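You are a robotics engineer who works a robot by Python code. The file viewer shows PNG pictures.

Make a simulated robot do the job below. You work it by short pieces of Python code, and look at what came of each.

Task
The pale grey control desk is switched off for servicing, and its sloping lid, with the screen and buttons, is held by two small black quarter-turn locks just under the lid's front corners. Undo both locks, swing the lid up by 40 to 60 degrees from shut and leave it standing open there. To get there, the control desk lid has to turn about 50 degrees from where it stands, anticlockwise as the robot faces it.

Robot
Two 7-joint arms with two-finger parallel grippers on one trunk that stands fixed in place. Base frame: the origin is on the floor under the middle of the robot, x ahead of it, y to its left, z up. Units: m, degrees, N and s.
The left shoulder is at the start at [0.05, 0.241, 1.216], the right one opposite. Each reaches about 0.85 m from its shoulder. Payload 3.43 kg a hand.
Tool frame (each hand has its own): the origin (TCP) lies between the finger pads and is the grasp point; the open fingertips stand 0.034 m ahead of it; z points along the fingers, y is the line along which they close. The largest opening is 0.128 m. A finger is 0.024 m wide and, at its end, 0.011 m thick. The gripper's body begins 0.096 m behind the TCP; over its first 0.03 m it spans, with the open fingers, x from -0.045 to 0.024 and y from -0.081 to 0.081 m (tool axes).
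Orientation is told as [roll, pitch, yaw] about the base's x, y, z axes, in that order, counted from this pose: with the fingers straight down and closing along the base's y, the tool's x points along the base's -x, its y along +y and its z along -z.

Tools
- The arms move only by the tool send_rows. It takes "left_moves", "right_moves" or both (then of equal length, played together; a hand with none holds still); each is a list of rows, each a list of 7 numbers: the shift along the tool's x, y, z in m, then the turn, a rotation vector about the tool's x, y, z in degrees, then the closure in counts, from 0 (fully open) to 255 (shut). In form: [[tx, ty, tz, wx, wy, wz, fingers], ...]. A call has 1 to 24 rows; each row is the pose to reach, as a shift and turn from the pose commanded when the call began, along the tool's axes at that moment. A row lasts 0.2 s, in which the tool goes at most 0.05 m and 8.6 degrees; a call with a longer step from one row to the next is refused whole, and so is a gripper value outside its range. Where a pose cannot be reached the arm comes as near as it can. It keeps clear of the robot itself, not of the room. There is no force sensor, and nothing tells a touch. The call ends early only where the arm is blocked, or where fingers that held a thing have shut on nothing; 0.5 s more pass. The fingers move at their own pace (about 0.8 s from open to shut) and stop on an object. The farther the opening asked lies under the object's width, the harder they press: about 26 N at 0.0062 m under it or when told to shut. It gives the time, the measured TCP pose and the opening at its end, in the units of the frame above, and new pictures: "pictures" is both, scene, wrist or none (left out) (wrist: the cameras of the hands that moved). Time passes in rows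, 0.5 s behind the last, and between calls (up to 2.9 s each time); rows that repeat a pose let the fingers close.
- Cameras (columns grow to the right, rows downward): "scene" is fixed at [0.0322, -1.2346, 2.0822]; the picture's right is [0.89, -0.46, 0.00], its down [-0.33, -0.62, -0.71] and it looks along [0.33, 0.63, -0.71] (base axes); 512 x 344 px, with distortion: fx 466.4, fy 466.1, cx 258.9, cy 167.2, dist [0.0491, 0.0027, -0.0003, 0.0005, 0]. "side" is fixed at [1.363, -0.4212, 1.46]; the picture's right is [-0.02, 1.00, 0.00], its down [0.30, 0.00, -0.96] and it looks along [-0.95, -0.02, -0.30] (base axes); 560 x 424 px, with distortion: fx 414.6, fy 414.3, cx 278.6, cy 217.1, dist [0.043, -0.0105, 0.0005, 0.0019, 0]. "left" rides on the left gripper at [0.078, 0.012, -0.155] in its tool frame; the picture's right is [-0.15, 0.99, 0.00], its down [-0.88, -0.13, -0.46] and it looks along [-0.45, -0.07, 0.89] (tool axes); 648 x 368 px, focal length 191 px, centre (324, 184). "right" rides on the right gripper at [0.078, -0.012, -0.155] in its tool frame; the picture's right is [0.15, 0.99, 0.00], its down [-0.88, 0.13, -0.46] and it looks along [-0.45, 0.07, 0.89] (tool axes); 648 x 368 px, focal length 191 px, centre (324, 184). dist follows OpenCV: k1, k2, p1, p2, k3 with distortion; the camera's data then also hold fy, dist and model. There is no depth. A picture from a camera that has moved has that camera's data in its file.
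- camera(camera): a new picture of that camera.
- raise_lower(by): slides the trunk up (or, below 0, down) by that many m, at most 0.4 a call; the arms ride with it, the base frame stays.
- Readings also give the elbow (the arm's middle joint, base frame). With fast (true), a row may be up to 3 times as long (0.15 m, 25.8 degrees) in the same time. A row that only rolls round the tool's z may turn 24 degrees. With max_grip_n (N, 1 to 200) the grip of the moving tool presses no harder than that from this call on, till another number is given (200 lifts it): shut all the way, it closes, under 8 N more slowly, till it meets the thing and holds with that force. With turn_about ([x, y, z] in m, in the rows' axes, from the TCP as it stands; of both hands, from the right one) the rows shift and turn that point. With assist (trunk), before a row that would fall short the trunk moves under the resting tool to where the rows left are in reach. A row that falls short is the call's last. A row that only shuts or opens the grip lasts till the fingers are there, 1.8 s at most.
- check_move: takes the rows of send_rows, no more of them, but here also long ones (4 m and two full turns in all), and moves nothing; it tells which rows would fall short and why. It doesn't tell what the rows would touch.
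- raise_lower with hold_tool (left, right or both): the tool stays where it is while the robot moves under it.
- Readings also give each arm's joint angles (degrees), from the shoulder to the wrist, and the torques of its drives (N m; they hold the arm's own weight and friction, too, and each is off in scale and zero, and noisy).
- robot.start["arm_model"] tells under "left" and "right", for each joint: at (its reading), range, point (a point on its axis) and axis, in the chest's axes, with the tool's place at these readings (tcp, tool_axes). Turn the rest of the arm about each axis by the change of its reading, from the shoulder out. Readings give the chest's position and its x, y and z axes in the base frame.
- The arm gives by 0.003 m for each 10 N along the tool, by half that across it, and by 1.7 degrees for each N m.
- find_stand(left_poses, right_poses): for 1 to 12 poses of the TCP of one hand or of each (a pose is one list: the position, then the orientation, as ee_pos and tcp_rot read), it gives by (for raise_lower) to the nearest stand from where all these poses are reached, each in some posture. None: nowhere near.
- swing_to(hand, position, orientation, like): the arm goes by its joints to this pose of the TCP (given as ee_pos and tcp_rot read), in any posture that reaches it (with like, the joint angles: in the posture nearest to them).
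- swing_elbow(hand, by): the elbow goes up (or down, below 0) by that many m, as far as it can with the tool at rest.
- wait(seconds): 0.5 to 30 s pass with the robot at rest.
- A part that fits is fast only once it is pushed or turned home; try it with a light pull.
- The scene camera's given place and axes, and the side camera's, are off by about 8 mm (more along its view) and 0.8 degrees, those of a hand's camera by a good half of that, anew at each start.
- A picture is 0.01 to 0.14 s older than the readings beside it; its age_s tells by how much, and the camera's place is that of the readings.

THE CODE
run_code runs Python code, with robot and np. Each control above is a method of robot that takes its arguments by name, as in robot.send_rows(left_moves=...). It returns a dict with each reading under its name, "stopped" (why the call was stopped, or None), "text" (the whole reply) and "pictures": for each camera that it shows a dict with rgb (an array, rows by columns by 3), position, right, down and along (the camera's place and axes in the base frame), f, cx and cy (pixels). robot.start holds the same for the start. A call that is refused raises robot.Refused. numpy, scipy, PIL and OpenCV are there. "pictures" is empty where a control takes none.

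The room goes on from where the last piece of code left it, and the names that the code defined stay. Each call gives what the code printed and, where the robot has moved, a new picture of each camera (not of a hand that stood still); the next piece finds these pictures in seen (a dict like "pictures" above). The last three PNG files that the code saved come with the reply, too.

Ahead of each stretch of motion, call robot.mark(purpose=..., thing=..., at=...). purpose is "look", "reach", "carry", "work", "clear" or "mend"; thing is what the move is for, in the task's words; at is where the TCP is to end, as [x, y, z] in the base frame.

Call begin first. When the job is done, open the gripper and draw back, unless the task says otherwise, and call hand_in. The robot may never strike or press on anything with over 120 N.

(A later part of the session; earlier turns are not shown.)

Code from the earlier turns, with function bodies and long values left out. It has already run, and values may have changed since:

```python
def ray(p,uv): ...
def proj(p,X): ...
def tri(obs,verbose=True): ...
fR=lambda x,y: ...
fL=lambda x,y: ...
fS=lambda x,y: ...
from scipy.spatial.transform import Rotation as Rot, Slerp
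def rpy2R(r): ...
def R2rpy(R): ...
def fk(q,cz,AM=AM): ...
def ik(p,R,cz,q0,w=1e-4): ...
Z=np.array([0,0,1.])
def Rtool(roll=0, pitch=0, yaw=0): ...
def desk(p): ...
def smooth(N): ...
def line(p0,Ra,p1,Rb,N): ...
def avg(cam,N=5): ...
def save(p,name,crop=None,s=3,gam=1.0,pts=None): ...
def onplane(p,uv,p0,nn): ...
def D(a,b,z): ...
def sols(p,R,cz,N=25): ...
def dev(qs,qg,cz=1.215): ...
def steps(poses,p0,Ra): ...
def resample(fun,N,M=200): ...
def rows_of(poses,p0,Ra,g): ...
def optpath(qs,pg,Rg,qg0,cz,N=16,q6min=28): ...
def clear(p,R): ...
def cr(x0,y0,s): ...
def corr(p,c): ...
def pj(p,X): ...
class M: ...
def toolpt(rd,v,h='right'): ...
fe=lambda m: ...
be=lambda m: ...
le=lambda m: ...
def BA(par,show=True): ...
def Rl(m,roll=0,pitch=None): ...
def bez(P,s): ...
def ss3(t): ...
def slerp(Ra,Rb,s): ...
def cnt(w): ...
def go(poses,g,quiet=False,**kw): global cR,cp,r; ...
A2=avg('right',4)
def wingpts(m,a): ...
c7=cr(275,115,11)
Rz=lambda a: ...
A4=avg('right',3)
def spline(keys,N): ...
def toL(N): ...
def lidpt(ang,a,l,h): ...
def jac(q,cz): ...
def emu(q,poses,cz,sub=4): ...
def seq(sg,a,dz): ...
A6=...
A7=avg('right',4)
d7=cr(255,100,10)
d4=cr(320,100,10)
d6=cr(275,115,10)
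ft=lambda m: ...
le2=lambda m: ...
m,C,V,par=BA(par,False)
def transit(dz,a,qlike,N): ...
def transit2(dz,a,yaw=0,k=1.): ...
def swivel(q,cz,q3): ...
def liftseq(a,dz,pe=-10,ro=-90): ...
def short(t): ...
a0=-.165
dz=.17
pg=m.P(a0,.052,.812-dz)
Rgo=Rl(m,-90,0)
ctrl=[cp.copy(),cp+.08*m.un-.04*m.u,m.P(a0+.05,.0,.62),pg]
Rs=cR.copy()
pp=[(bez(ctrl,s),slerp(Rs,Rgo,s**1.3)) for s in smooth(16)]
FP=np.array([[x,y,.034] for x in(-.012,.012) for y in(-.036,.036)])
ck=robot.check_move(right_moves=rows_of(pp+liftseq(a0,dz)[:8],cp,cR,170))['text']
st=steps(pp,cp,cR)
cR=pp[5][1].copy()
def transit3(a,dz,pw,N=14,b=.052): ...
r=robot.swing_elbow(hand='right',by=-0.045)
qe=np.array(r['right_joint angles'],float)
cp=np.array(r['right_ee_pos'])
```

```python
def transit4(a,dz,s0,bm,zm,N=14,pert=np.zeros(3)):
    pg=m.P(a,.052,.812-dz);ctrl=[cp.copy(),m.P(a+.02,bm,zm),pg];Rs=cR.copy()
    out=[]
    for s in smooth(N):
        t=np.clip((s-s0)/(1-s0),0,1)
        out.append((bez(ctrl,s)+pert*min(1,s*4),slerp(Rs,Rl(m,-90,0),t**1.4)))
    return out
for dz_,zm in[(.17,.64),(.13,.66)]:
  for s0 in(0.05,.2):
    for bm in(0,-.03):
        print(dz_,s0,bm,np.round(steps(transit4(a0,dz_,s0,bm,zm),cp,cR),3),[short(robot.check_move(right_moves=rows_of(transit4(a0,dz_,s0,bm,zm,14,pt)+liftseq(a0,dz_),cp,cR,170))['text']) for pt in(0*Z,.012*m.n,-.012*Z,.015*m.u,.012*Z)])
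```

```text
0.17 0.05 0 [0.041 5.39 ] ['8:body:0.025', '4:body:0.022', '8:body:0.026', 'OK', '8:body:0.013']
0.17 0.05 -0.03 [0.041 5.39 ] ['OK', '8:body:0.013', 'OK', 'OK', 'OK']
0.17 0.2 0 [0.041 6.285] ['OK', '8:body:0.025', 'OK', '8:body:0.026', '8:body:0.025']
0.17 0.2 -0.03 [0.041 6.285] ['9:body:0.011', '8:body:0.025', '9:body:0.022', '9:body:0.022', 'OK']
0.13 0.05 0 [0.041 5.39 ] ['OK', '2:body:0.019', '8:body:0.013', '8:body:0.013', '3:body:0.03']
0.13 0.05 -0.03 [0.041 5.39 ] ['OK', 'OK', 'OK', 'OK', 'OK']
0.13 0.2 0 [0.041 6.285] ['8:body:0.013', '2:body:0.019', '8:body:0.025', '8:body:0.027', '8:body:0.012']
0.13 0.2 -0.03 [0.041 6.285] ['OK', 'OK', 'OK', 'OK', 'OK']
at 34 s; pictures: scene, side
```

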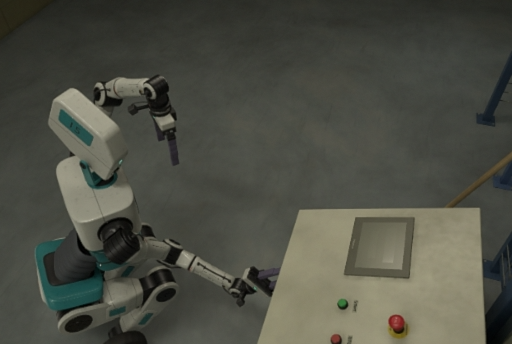

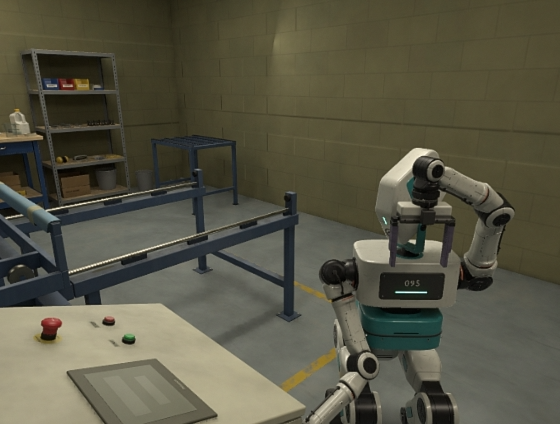

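```python
def transit5(a,dz,s0,bm,zm,yaw,N=14,pert=np.zeros(3)):
    pg=m.P(a,.048,.812-dz);ctrl=[cp.copy(),m.P(a+.02,bm,zm),pg];Rs=cR.copy()
    out=[]
    for s in smooth(N):
        t=np.clip((s-s0)/(1-s0),0,1)
        out.append((bez(ctrl,s)+pert*min(1,s*4),Rot.from_rotvec(Z*np.radians(yaw)*np.sin(np.pi*s)).as_matrix()@slerp(Rs,Rl(m,-90,0),t**1.4)))
    return out
for a,dz_,zm in[(-.165,.13,.655),(-.185,.13,.655)]:
  for s0 in(0.05,.2):
    for yaw in(0,12):
        pq=transit5(a,dz_,s0,-.04,zm,yaw);hm=min(((p+FP@R.T-m.und(0,0))@m.un).min() for p,R in pq)
        print(a,dz_,s0,yaw,round(hm,3),np.round(steps(pq,cp,cR),3),[short(robot.check_move(right_moves=rows_of(transit5(a,dz_,s0,-.04,zm,yaw,14,pt)+liftseq(a,dz_),cp,cR,170))['text']) for pt in(0*Z,.012*m.n,.025*m.n,-.025*Z,.03*m.u)])
```

```text
-0.165 0.13 0.05 0 0.025 [0.041 5.39 ] ['OK', 'OK', '4:body:0.006', 'OK', 'OK']
-0.165 0.13 0.05 12 0.024 [0.041 6.102] ['2:body:0.022', '2:body:0.022', '2:body:0.024', '2:body:0.023', '4:body:0.019']
-0.165 0.13 0.2 0 0.025 [0.041 6.285] ['OK', 'OK', 'OK', 'OK', '9:body:0.022']
-0.165 0.13 0.2 12 0.024 [0.041 6.904] ['2:body:0.022', '2:body:0.022', '2:body:0.024', '2:body:0.023', 'OK']
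-0.185 0.13 0.05 0 0.025 [0.044 5.39 ] ['OK', 'OK', '2:body:0.021', 'OK', 'OK']
-0.185 0.13 0.05 12 0.024 [0.044 6.102] ['OK', 'OK', '3:body:0.031', 'OK', '3:body:0.033']
-0.185 0.13 0.2 0 0.025 [0.044 6.285] ['OK', 'OK', '2:body:0.01', 'OK', 'OK']
-0.185 0.13 0.2 12 0.024 [0.044 6.904] ['OK', 'OK', 'OK', 'OK', 'OK']
at 34 s; pictures: scene, side
```

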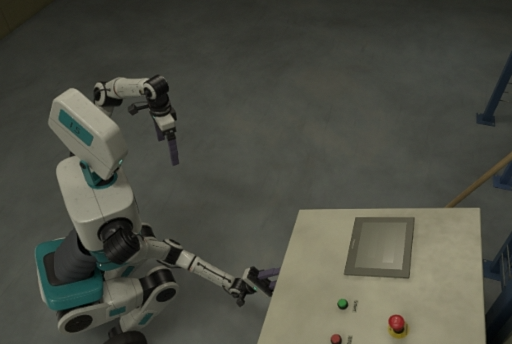

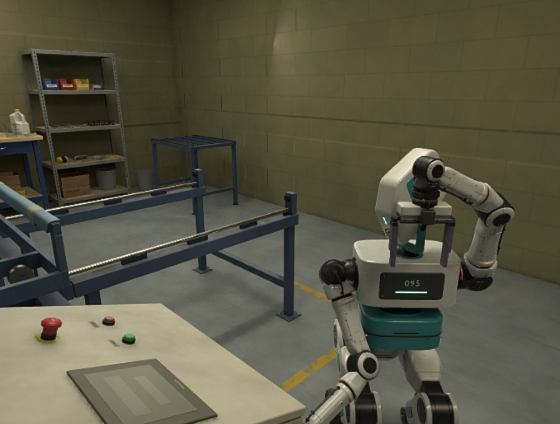

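```python
a0=-.18;dz=.13
pq=transit5(a0,dz,.1,-.04,.655,0);pg=pq[-1][0]
ck=robot.check_move(right_moves=rows_of(pq+liftseq(a0,dz),cp,cR,170))['text'];print(ck)
def lippts(): return [f(a) for a in(-m.Wl,a0,-.06) for f in(lambda a:m.lid(a,0),lambda a:m.P(a,m.bl,m.zb),lambda a:m.und(a,0),lambda a:m.P(a,m.bt,m.zt))]
if ck.startswith('every'):
    robot.mark(purpose='reach',thing='control desk lid',at=(pg+dz*Z).tolist())
    go(pq,cnt(.046))
    if not r['stopped'] and np.linalg.norm(r['right_ee_pos']-pg)<.006:
        r=robot.raise_lower(by=dz);print(r['text']);cp=cp+dz*Z;print(m.loc(cp),m.loc(np.array(r['right_ee_pos'])))
        r10=r;A10=avg('right',4)
        save(corr(A10,C['right']),'b.png',(260,40,440,240),6,0.8,pts=lippts())
```

```text
every row is in reach
stopped None | t 36.9 err mm [-1.3  3.2 -0.9] deg [ 0.3   0.11 -0.1 ] w 0.0458 
 q [31.1, -3.6, 96.0, 127.0, -133.7, 70.0, 26.9] 
 tau [4.77, 7.06, -3.15, 7.81, 1.09, -0.45, -0.01] elbow [0.2087, -0.2436, 0.565] cz 0.8319
time: 39.0
left_ee_pos: [0.3021, -0.0429, 1.1421]
left_tcp_rot: [-0.1, 0.0, 0.0]
left_gripper_width: 0.1281
left_joint angles: [153.5, -4.6, -99.1, 52.9, -28.3, 115.1, -112.9]
left_joint torques: [8.01, 6.04, 2.03, -4.24, -0.03, 0.08, 0.03]
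left_elbow: [0.1899, 0.197, 1.2352]
right_ee_pos: [0.275, -0.6692, 0.8082]
right_tcp_rot: [-90.4, 0.1, 44.8]
right_gripper_width: 0.0458
right_joint angles: [31.0, -3.7, 96.2, 126.9, -133.4, 70.0, 26.6]
right_joint torques: [5.46, 7.28, -3.46, 8.2, 0.9, -0.44, 0.09]
right_elbow: [0.2062, -0.2403, 0.6919]
trunk travel left (down, up): [-0.132, 0.269]
chest position: [0.0, -0.0007, 0.9617]
chest axes: [[1.0, 0.0, 0.0], [0.0, 1.0, -0.0001], [0.0, 0.0001, 1.0]]
[-0.18   0.048  0.812] [-0.17950673  0.04867957  0.8082    ]
at 39 s; pictures: scene, right, left, side, b.png
```

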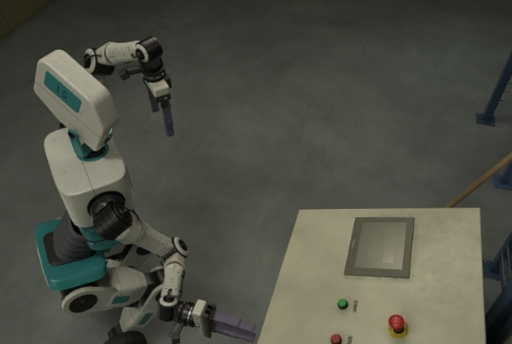

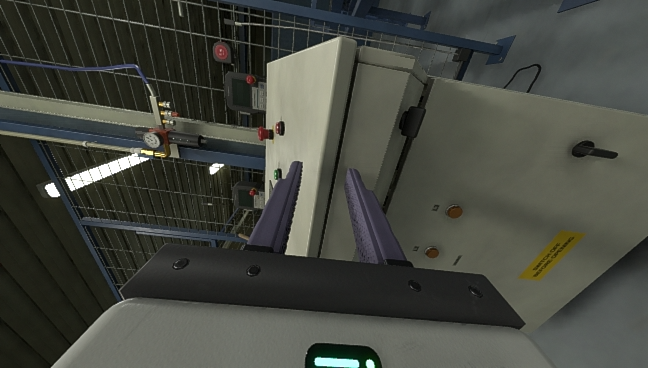

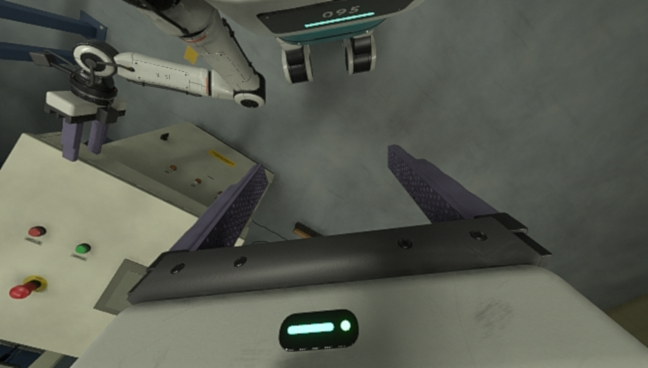

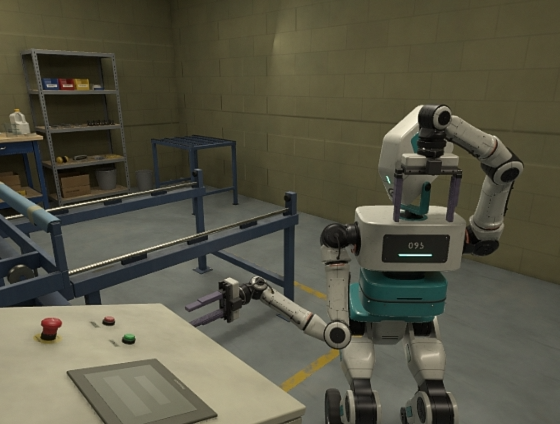

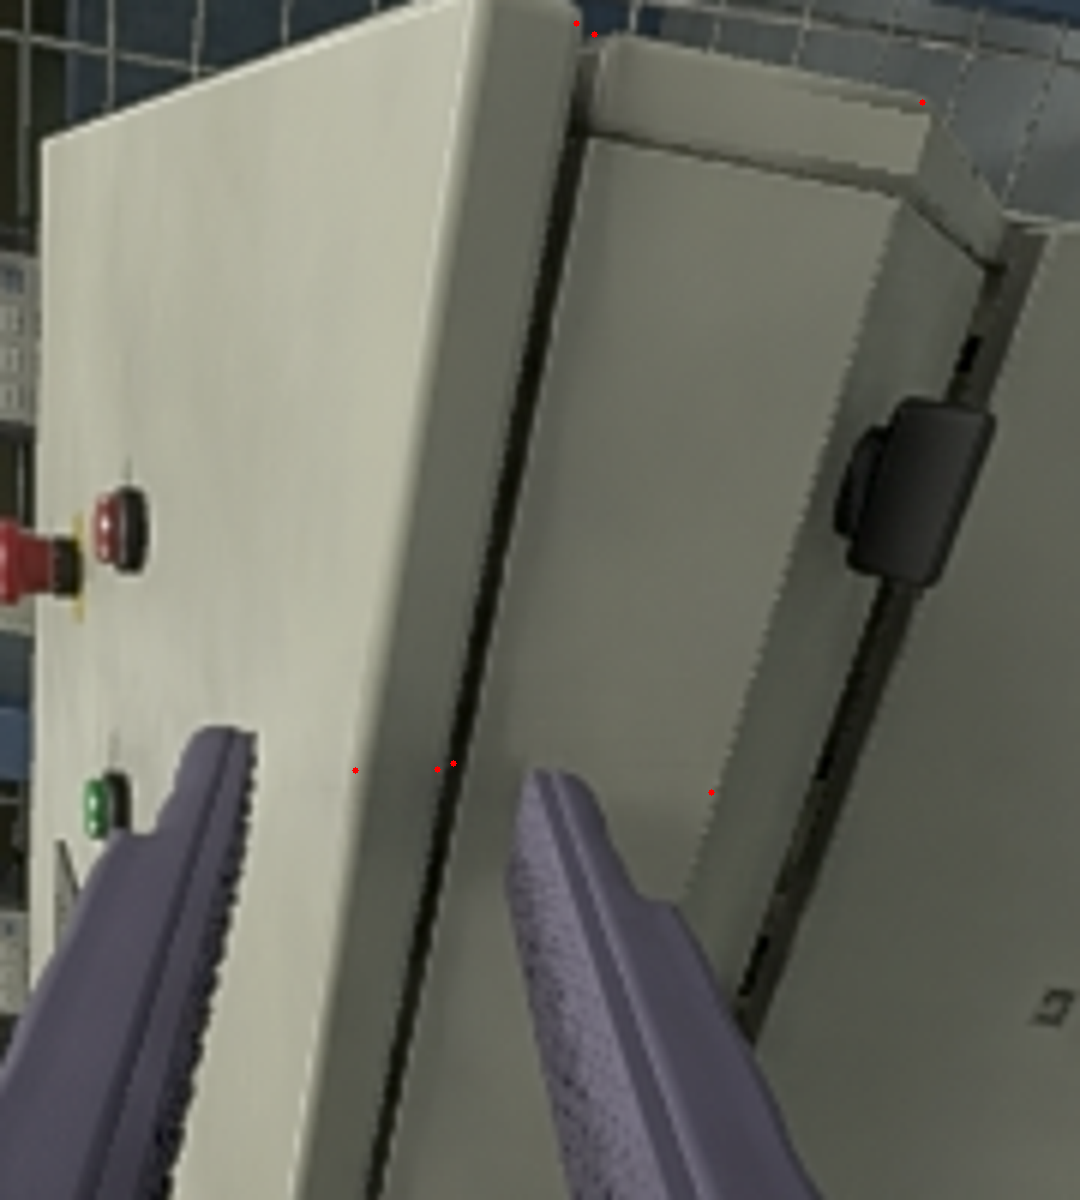

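```python
cp=np.array(r10['right_ee_pos'])+np.array([0,0,.0005])
save(corr(A10,C['right']),'a.png',(325,25,435,105),12,0.8,pts=lippts())
d10=cr(260,40,6)
# intersect edge planes from the front view and from the views from below, in the (b,z) section
def sect(p,uv):
    o,v=ray(corr(p,C['right']),uv);return np.array([(o-m.o)@m.n,o[2]]),np.array([v@m.n,v[2]])
def isect(a,b):
    t=np.linalg.solve(np.c_[a[1],-b[1]],b[0]-a[0]);return (a[0]+t[0]*a[1]).round(4)
for nm,uv,oth in [('lid bottom',d10(449,770),[(A7,d7(198,100)),(A4,d4(622,330)),(A2,c7(620,945))]),('face top',d10(472,770),[(A7,d7(250,100)),(A4,d4(573,330)),(A2,c7(620,915)),(A6,d6(550,820))]),('face top2',d10(497,770),[(A7,d7(250,100)),(A4,d4(573,330)),(A2,c7(620,915)),(A6,d6(550,820))]),('face bottom',d10(722,792),[(A7,d7(495,100)),(A4,d4(372,378)),(A2,c7(620,873)),(A6,d6(550,773))]),('lid top',d10(362,770),[(A7,d7(99,100)),(A4,d4(699,330)),(A2,c7(620,996)),(A6,d6(550,893))])]:
    print(nm,[isect(sect(A10,uv),sect(*o)) for o in oth])
Ac=corr(A10,C['right'])
for y in(-.0229,.0229): print((pj(Ac,toolpt(r10,[.012,y,.034])(m))[0]+.5-[260,40])*6)
```

```text
lid bottom [array([-0.006 ,  0.7953]), array([-0.0053,  0.7954]), array([-0.0074,  0.7951])]
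face top [array([-0.0103,  0.7902]), array([-0.0099,  0.7903]), array([-0.0113,  0.7901]), array([-0.0114,  0.7901])]
face top2 [array([-0.0085,  0.7856]), array([-0.0087,  0.7856]), array([-0.0113,  0.7852]), array([-0.0113,  0.7851])]
face bottom [array([-0.0143,  0.7381]), array([-0.0147,  0.7379]), array([-0.0152,  0.7378]), array([-0.0158,  0.7375])]
lid top [array([0.0003, 0.8123]), array([0.0002, 0.8123]), array([-0.0002,  0.8123]), array([-0.0007,  0.8123])]
[260.30601857 727.75327596]
[520.62410074 764.07007578]
at 39 s; pictures: a.png
```

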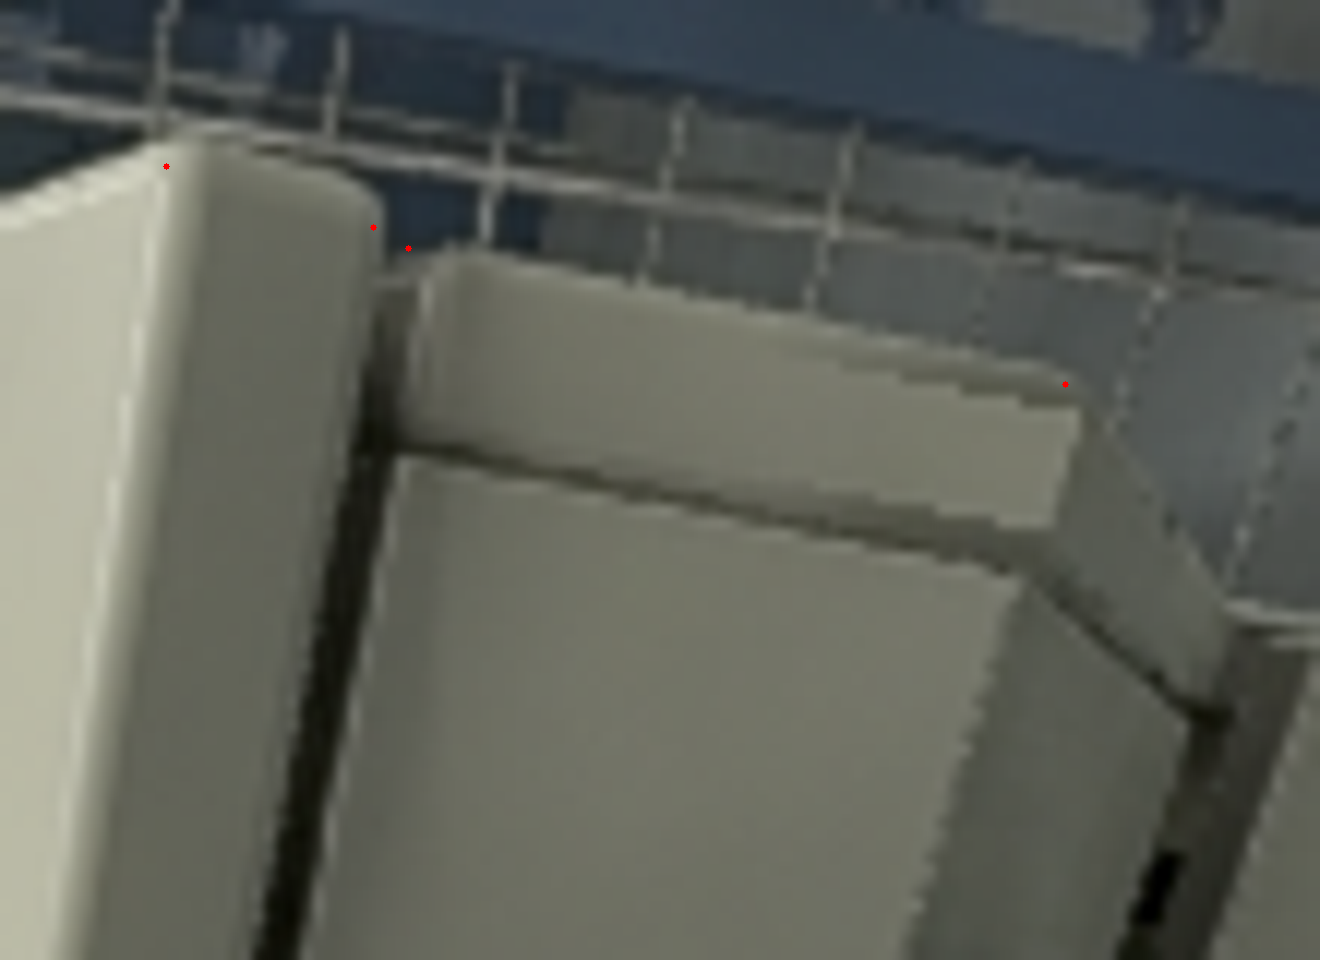

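```python
Rh=cR.copy()
pp=[(m.P(a0,b,z),Rh) for b,z in[(.043,.8095),(.033,.8105),(.025,.8115),(.0215,.813),(.0212,.818),(.0218,.825),(.023,.832)]]
ck=robot.check_move(right_moves=rows_of(pp+liftseq(a0,0)[1:],cp,cR,170))['text'];print(ck)
if ck.startswith('every'):
    robot.mark(purpose='work',thing='control desk lid',at=pp[-1][0].tolist())
    go(pp,cnt(.046))
    r11=r;A11=avg('right',4);print(m.loc(np.array(r['right_ee_pos'])))
    save(corr(A11,C['right']),'b.png',(260,20,440,240),5.5,0.8,pts=lippts())
    s11=avg('side',3);save(corr(s11,C['side']),'a.png',(140,260,320,424),6,0.8,pts=[m.lid(-m.Wl,0),m.lid(m.Wl,0)])
```

```text
every row is in reach
stopped None | t 41.2 err mm [-1.   9.3  1.3] deg [-1.2  -0.09 -0.  ] w 0.0502 
 q [33.5, 0.5, 91.7, 125.1, -140.7, 71.0, 30.3] 
 tau [11.05, 17.33, -9.93, 18.33, 5.84, -2.85, 0.12] elbow [0.219, -0.2634, 0.7027] cz 0.9616
[-0.17896865  0.02173963  0.8227    ]
at 41 s; pictures: scene, right, side, b.png, a.png
```

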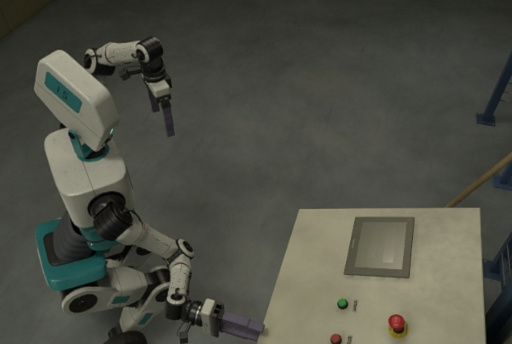

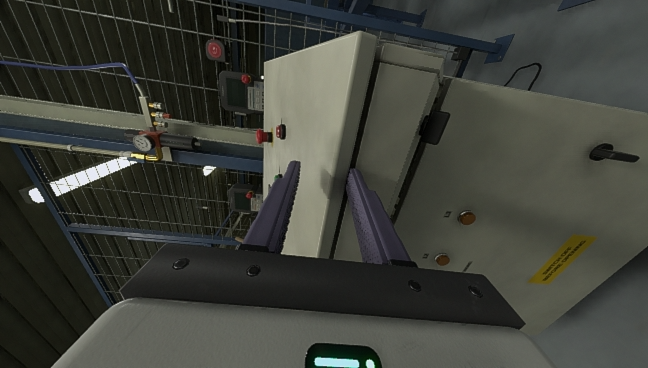

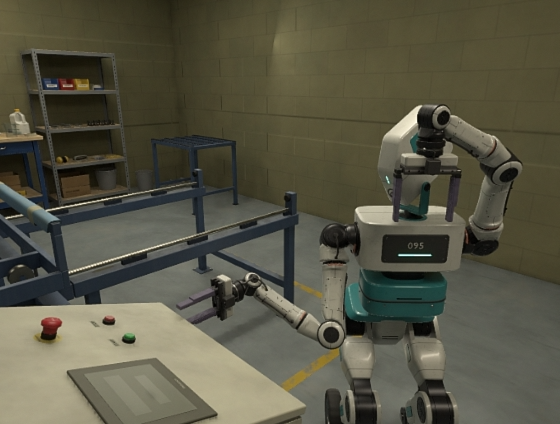

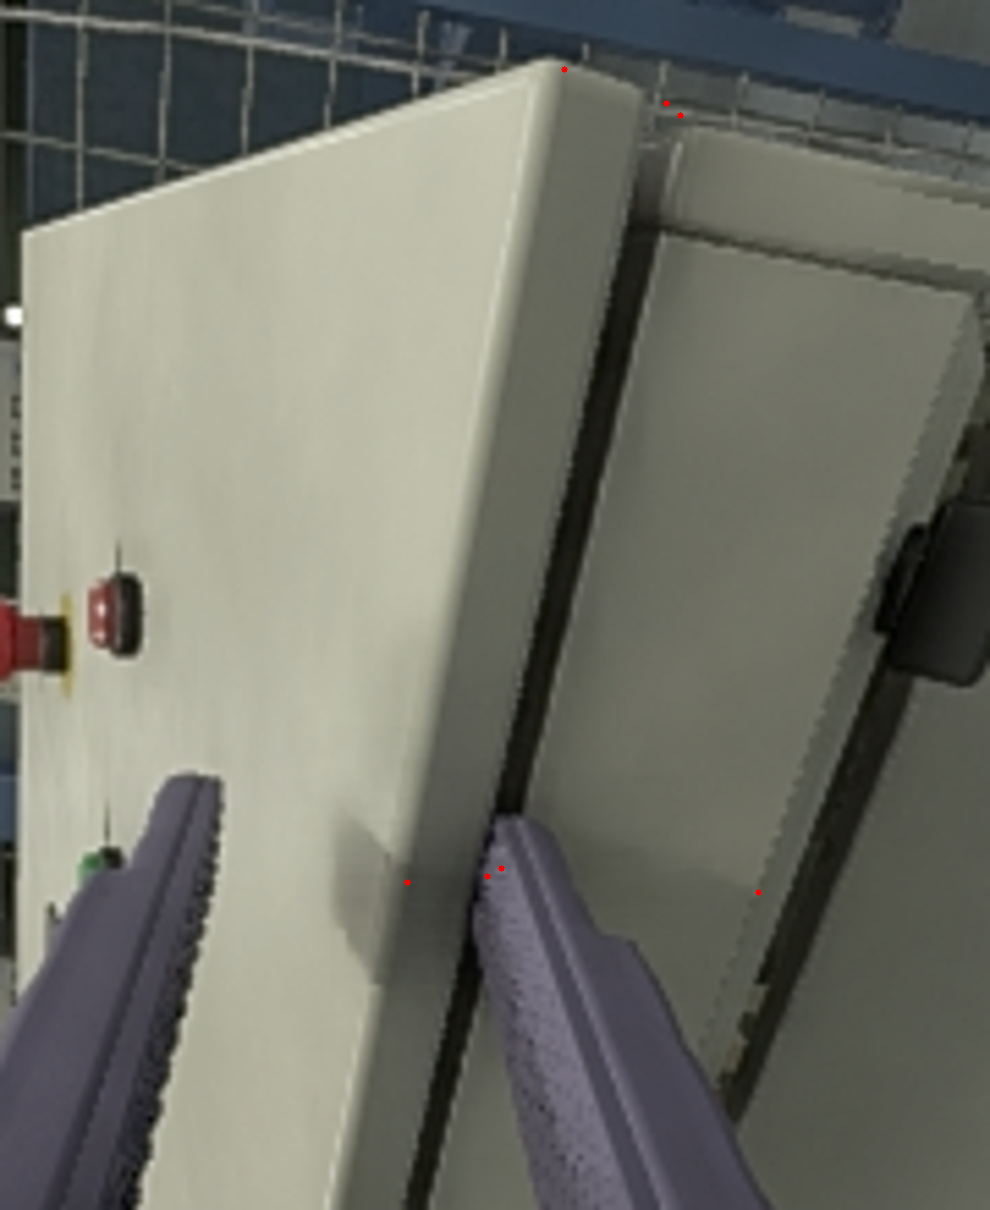

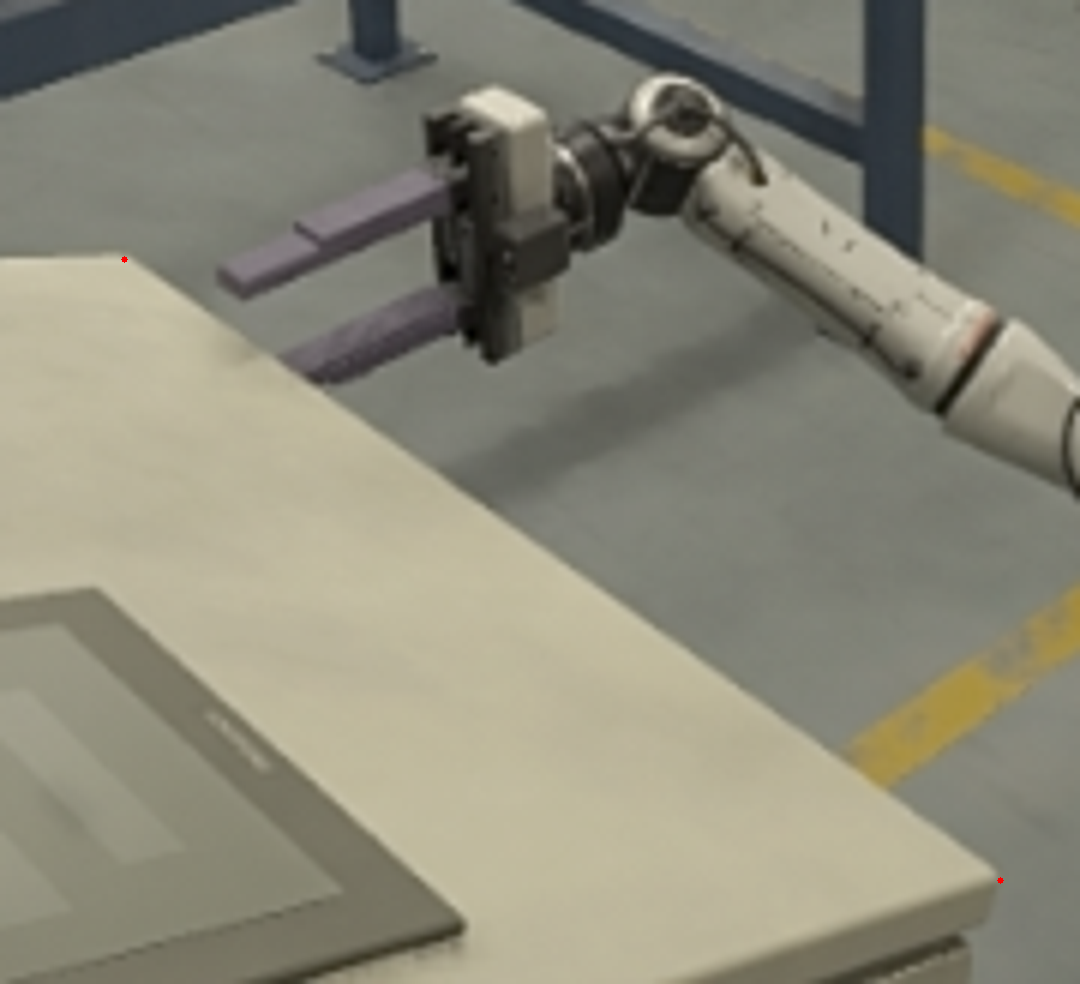

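```python
def force(ra,rb):
    q=np.array(ra['right_joint angles'],float);P,R,J=jac(q,ra['chest position'][2]);J=np.degrees(J)
    d=R@np.array([0,ra['right_gripper_width']/2,.03]);Jp=J[:3]+np.cross(J[3:].T,d).T
    dt=np.array(ra['right_joint torques'])-np.array(rb['right_joint torques'])
    F=np.linalg.lstsq(Jp.T,dt,rcond=None)[0];print('F(u,n,z)',np.round([F@m.u,F@m.n,F[2]],1),'res',(Jp.T@F-dt).round(1));return F
F=force(r11,r10)
if np.linalg.norm(F)<35:
    pp=[(m.P(a0,b,z),Rh) for b,z in[(.0238,.836),(.025,.841),(.0258,.844)]]
    robot.mark(purpose='work',thing='control desk lid',at=pp[-1][0].tolist())
    go(pp,cnt(.046));r12=r;force(r12,r10)
    A12=avg('right',4);print(m.loc(np.array(r['right_ee_pos'])))
    save(corr(A12,C['right']),'b.png',(260,20,440,240),5.5,0.7,pts=lippts())
```

```text
F(u,n,z) [ 0.8  4.7 25.3] res [ 0.7 -0.6  0.6 -0.1  0.5 -0.7 -0. ]
stopped None | t 42.2 err mm [-0.8  8.6 -2.1] deg [-1.4  -0.19 -0.  ] w 0.0503 
 q [33.7, 1.6, 91.0, 126.9, -142.1, 73.2, 32.6] 
 tau [11.03, 19.27, -9.57, 17.18, 5.63, -3.49, 0.15] elbow [0.2217, -0.2706, 0.7042] cz 0.9616
F(u,n,z) [-3.2 -2.3 25.3] res [ 0.9 -1.   0.5  0.1  0.3 -1.3 -0.1]
[-0.17919063  0.02789111  0.8354    ]
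at 42 s; pictures: scene, right, side, b.png
```

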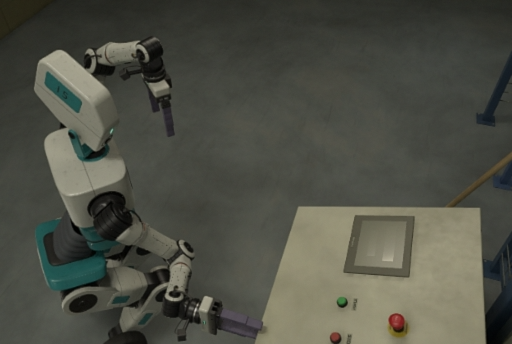

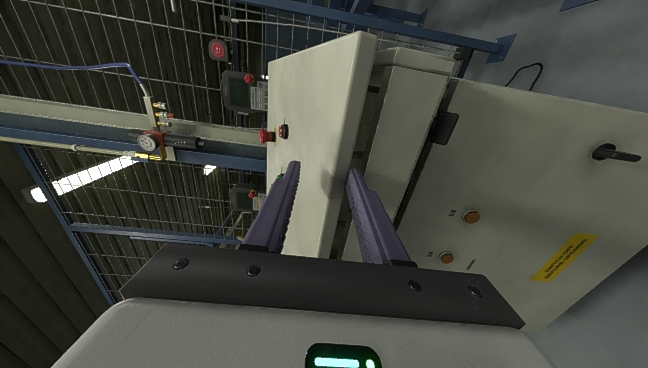

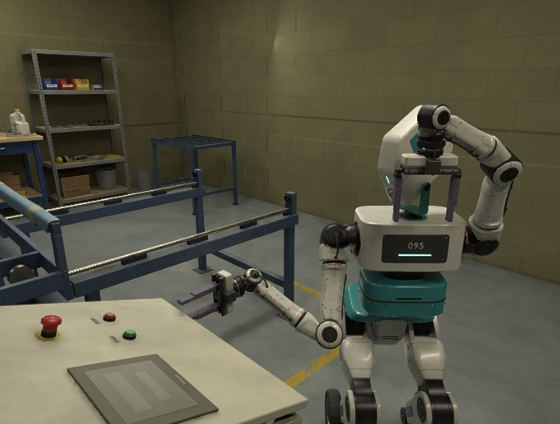

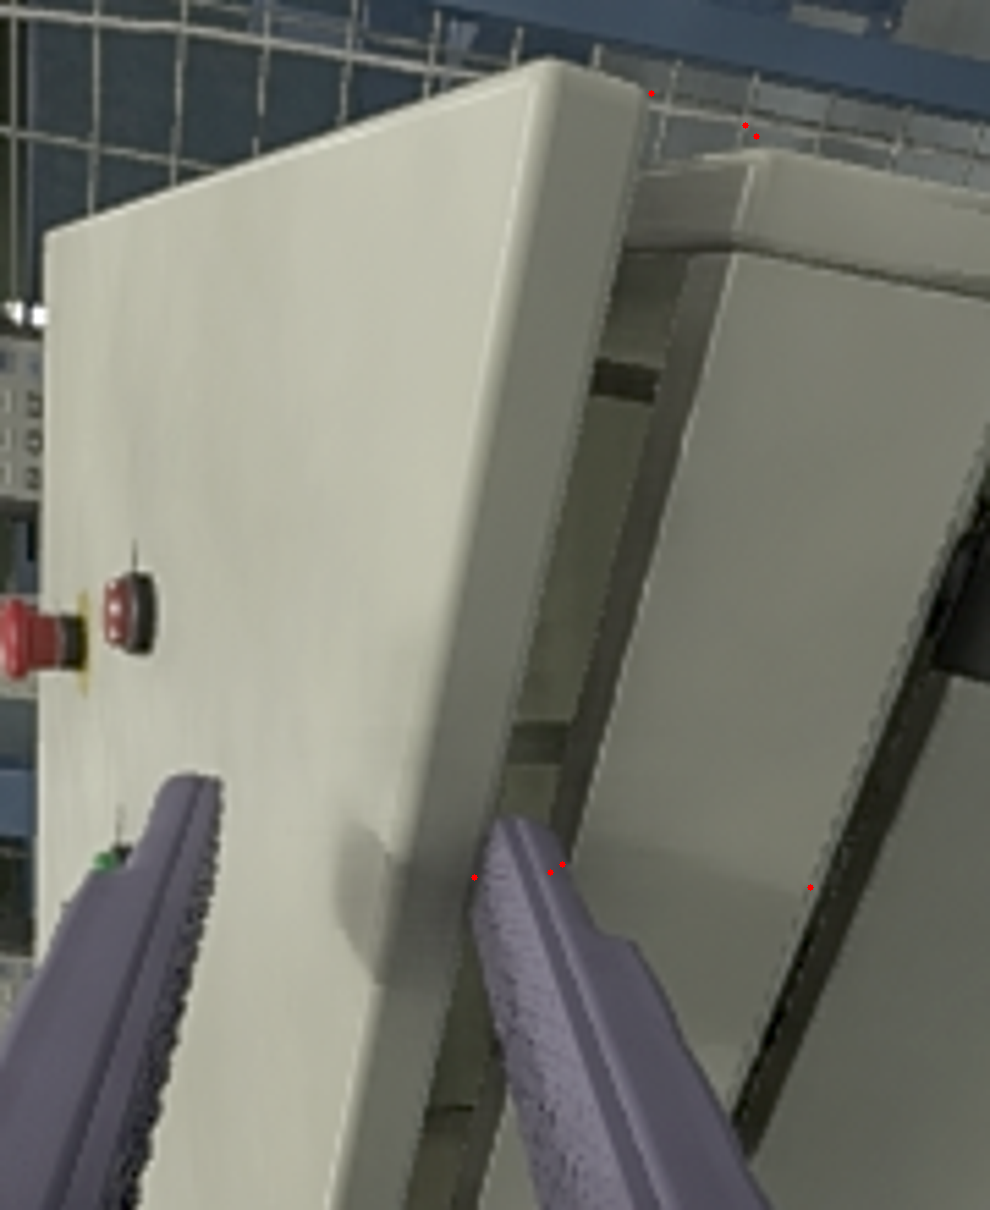

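```python
tt=.018
H=m.lid(0,m.Ll,-tt)-.0013*Z
def lidpt(ang,a,l,h): 
    return H+Rot.from_rotvec(m.u*np.radians(ang)).as_matrix()@(m.lid(a,l,h)-.0013*Z-H)
def fork(th,d,ph,sag=.0086,w=.0503):
    R=Rl(m,-90,ph);sl=np.degrees(m.th)-th
    if ph<=sl: p=lidpt(th,a0,0,-tt)+R@np.array([0,-w/2-sag,d-.034])
    else: p=lidpt(th,a0,d,-tt)+R@np.array([0,-w/2-sag,-.034])
    return p,R
print(m.loc(fork(1.55,.0065,0)[0]),m.loc(cp))
st2=[fork(*x) for x in[(2.1,.0085,1),(3.1,.012,3),(4.4,.017,6),(5.9,.023,8.5),(7.5,.029,10),(9.1,.034,10),(10.6,.037,9),(11.6,.038,8.4),(12,.038,8)]]
def phs(th,pe): return 8+(pe-8)*(1-(1-(th-12)/38.)**1.25) if th<50 else pe
for pe in(-10,-20):
    print(short(robot.check_move(right_moves=rows_of(st2+[fork(t,.036,phs(t,pe)) for t in np.linspace(15,50,12)],cp,cR,170))['text']))
ck=robot.check_move(right_moves=rows_of(st2,cp,cR,170))['text']
if ck.startswith('every'):
    robot.mark(purpose='work',thing='control desk lid',at=st2[-1][0].tolist())
    go(st2,cnt(.046));r13=r;force(r13,r10)
    A13=avg('right',4);print(m.loc(np.array(r['right_ee_pos'])))
    save(corr(A13,C['right']),'b.png',(240,0,460,260),4.5,0.7,pts=[lidpt(12,a,0,h) for a in(-m.Wl,a0) for h in(0,-tt)])
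    s13=avg('side',3);save(corr(s13,C['side']),'a.png',(0,200,360,424),4,0.8,pts=[lidpt(12,a,l,0) for a in(-m.Wl,m.Wl) for l in(0,.1,.2,.3)])
```

```text
[-0.18        0.0264255   0.84373488] [-0.18    0.0258  0.844 ]
OK
OK
stopped None | t 44.2 err mm [ 2.1  3.9 -1.9] deg [-0.1   0.32  0.06] w 0.0489 
 q [39.5, 9.3, 84.4, 130.2, -144.7, 75.6, 38.7] 
 tau [9.39, 14.68, -8.4, 10.94, 3.71, -2.33, -0.04] elbow [0.2443, -0.3111, 0.7282] cz 0.9619
F(u,n,z) [ -2.5 -10.4  16.9] res [ 0.7 -1.1  0.3  0.2  0.1 -1.4  0.1]
[-0.18208558  0.02527018  0.9411    ]
at 44 s; pictures: scene, right, side, b.png, a.png
```

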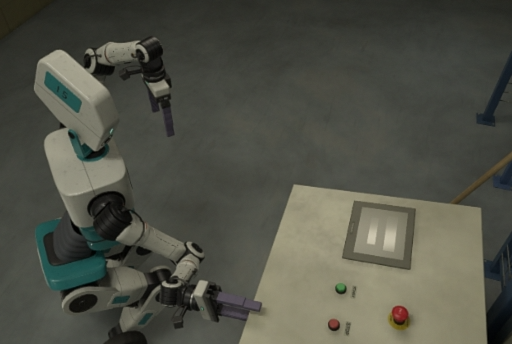

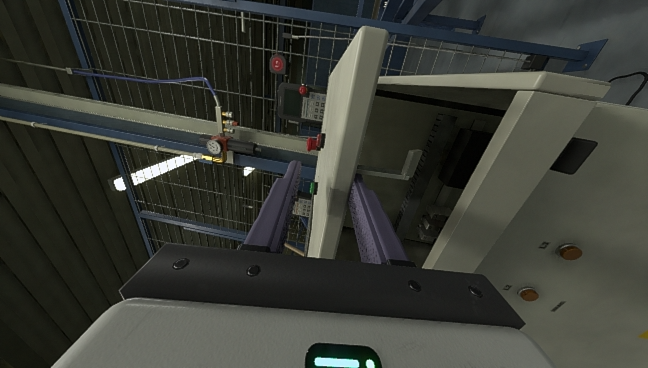

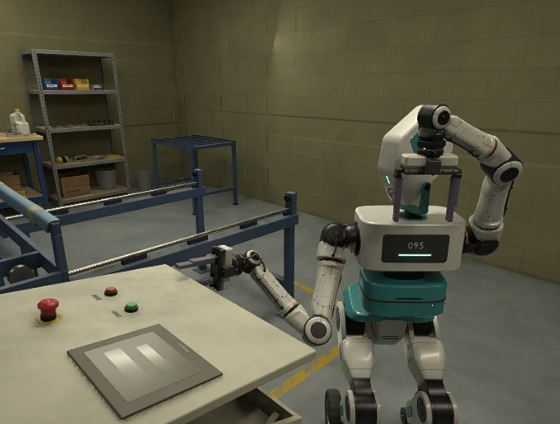

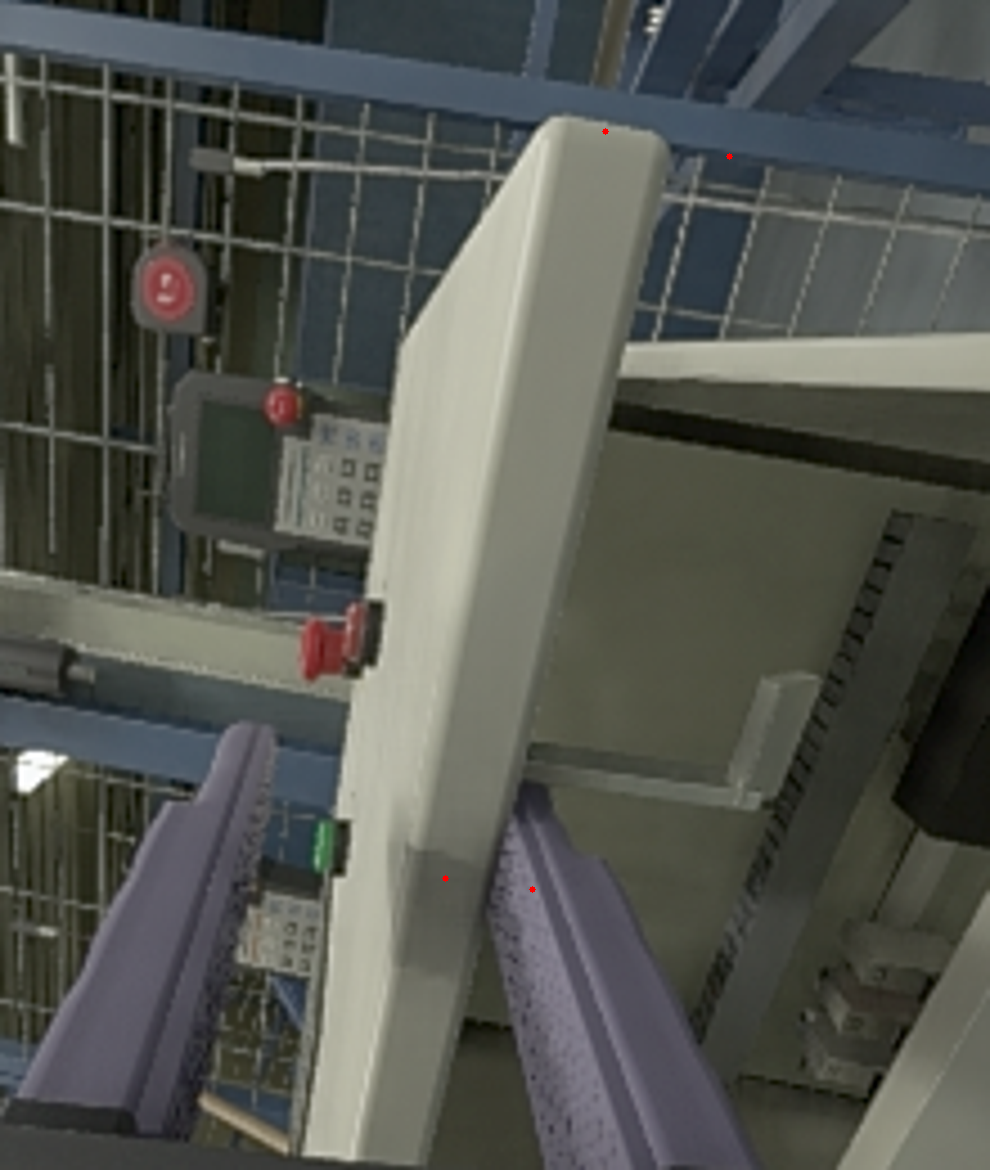

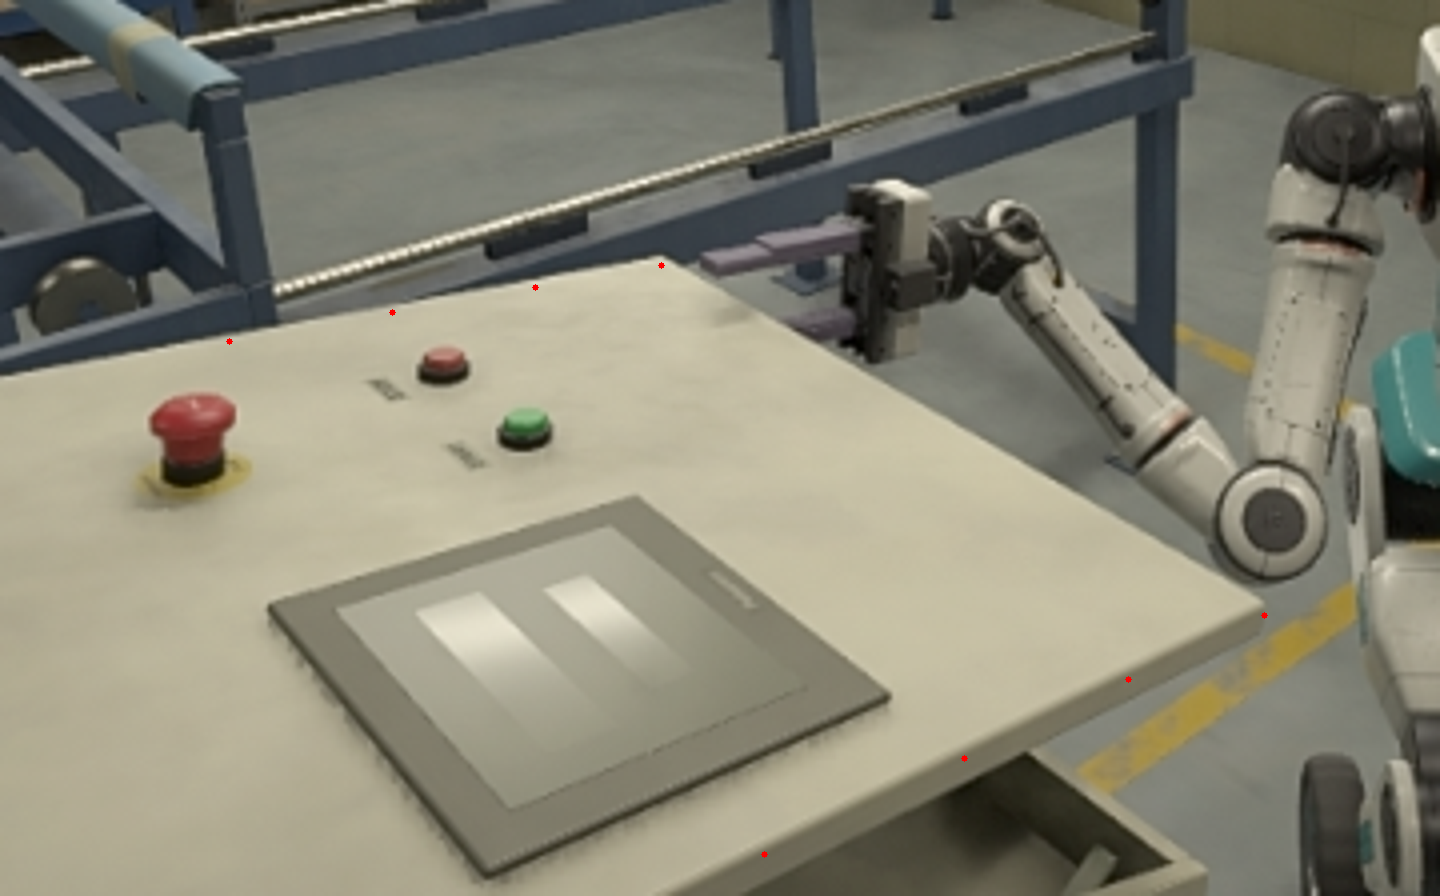

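```python
st3=[fork(12.55+37.45*s,.038-.004*min(1,3*s),8-24*(1-(1-s)**1.25),.004,.049) for s in smooth(17)]
ck=robot.check_move(right_moves=rows_of(st3,cp,cR,170))['text'];st=steps(st3,cp,cR);print(ck,st)
if ck.startswith('every'):
    robot.mark(purpose='work',thing='control desk lid',at=st3[-1][0].tolist())
    go(st3,cnt(.046));r14=r
    A14=avg('right',4);print(m.loc(np.array(r['right_ee_pos'])))
    save(corr(A14,C['right']),'b.png',(220,0,480,260),4.5,0.7,pts=[lidpt(50,a,0,h) for a in(-m.Wl,a0) for h in(0,-tt)])
    s14=avg('side',3);save(corr(s14,C['side']),'a.png',(0,80,440,424),3,0.8,pts=[lidpt(50,a,l,0) for a in(-m.Wl,m.Wl) for l in(0,.1,.2,.3)])
```

```text
every row is in reach (np.float64(0.026298454844611956), np.float64(2.061735501273134))
stopped None | t 48.3 err mm [-0.1  0.3 -5.7] deg [ 0.7  -0.05  0.19] w 0.0467 
 q [13.5, 116.3, 38.1, 64.2, -111.8, 76.3, 106.4] 
 tau [2.36, 16.79, 4.68, 0.47, -0.15, -0.87, -0.03] elbow [0.0307, -0.5144, 1.1079] cz 0.9608
[-0.17985113 -0.04543701  1.298     ]
at 48 s; pictures: scene, right, side, b.png, a.png
```

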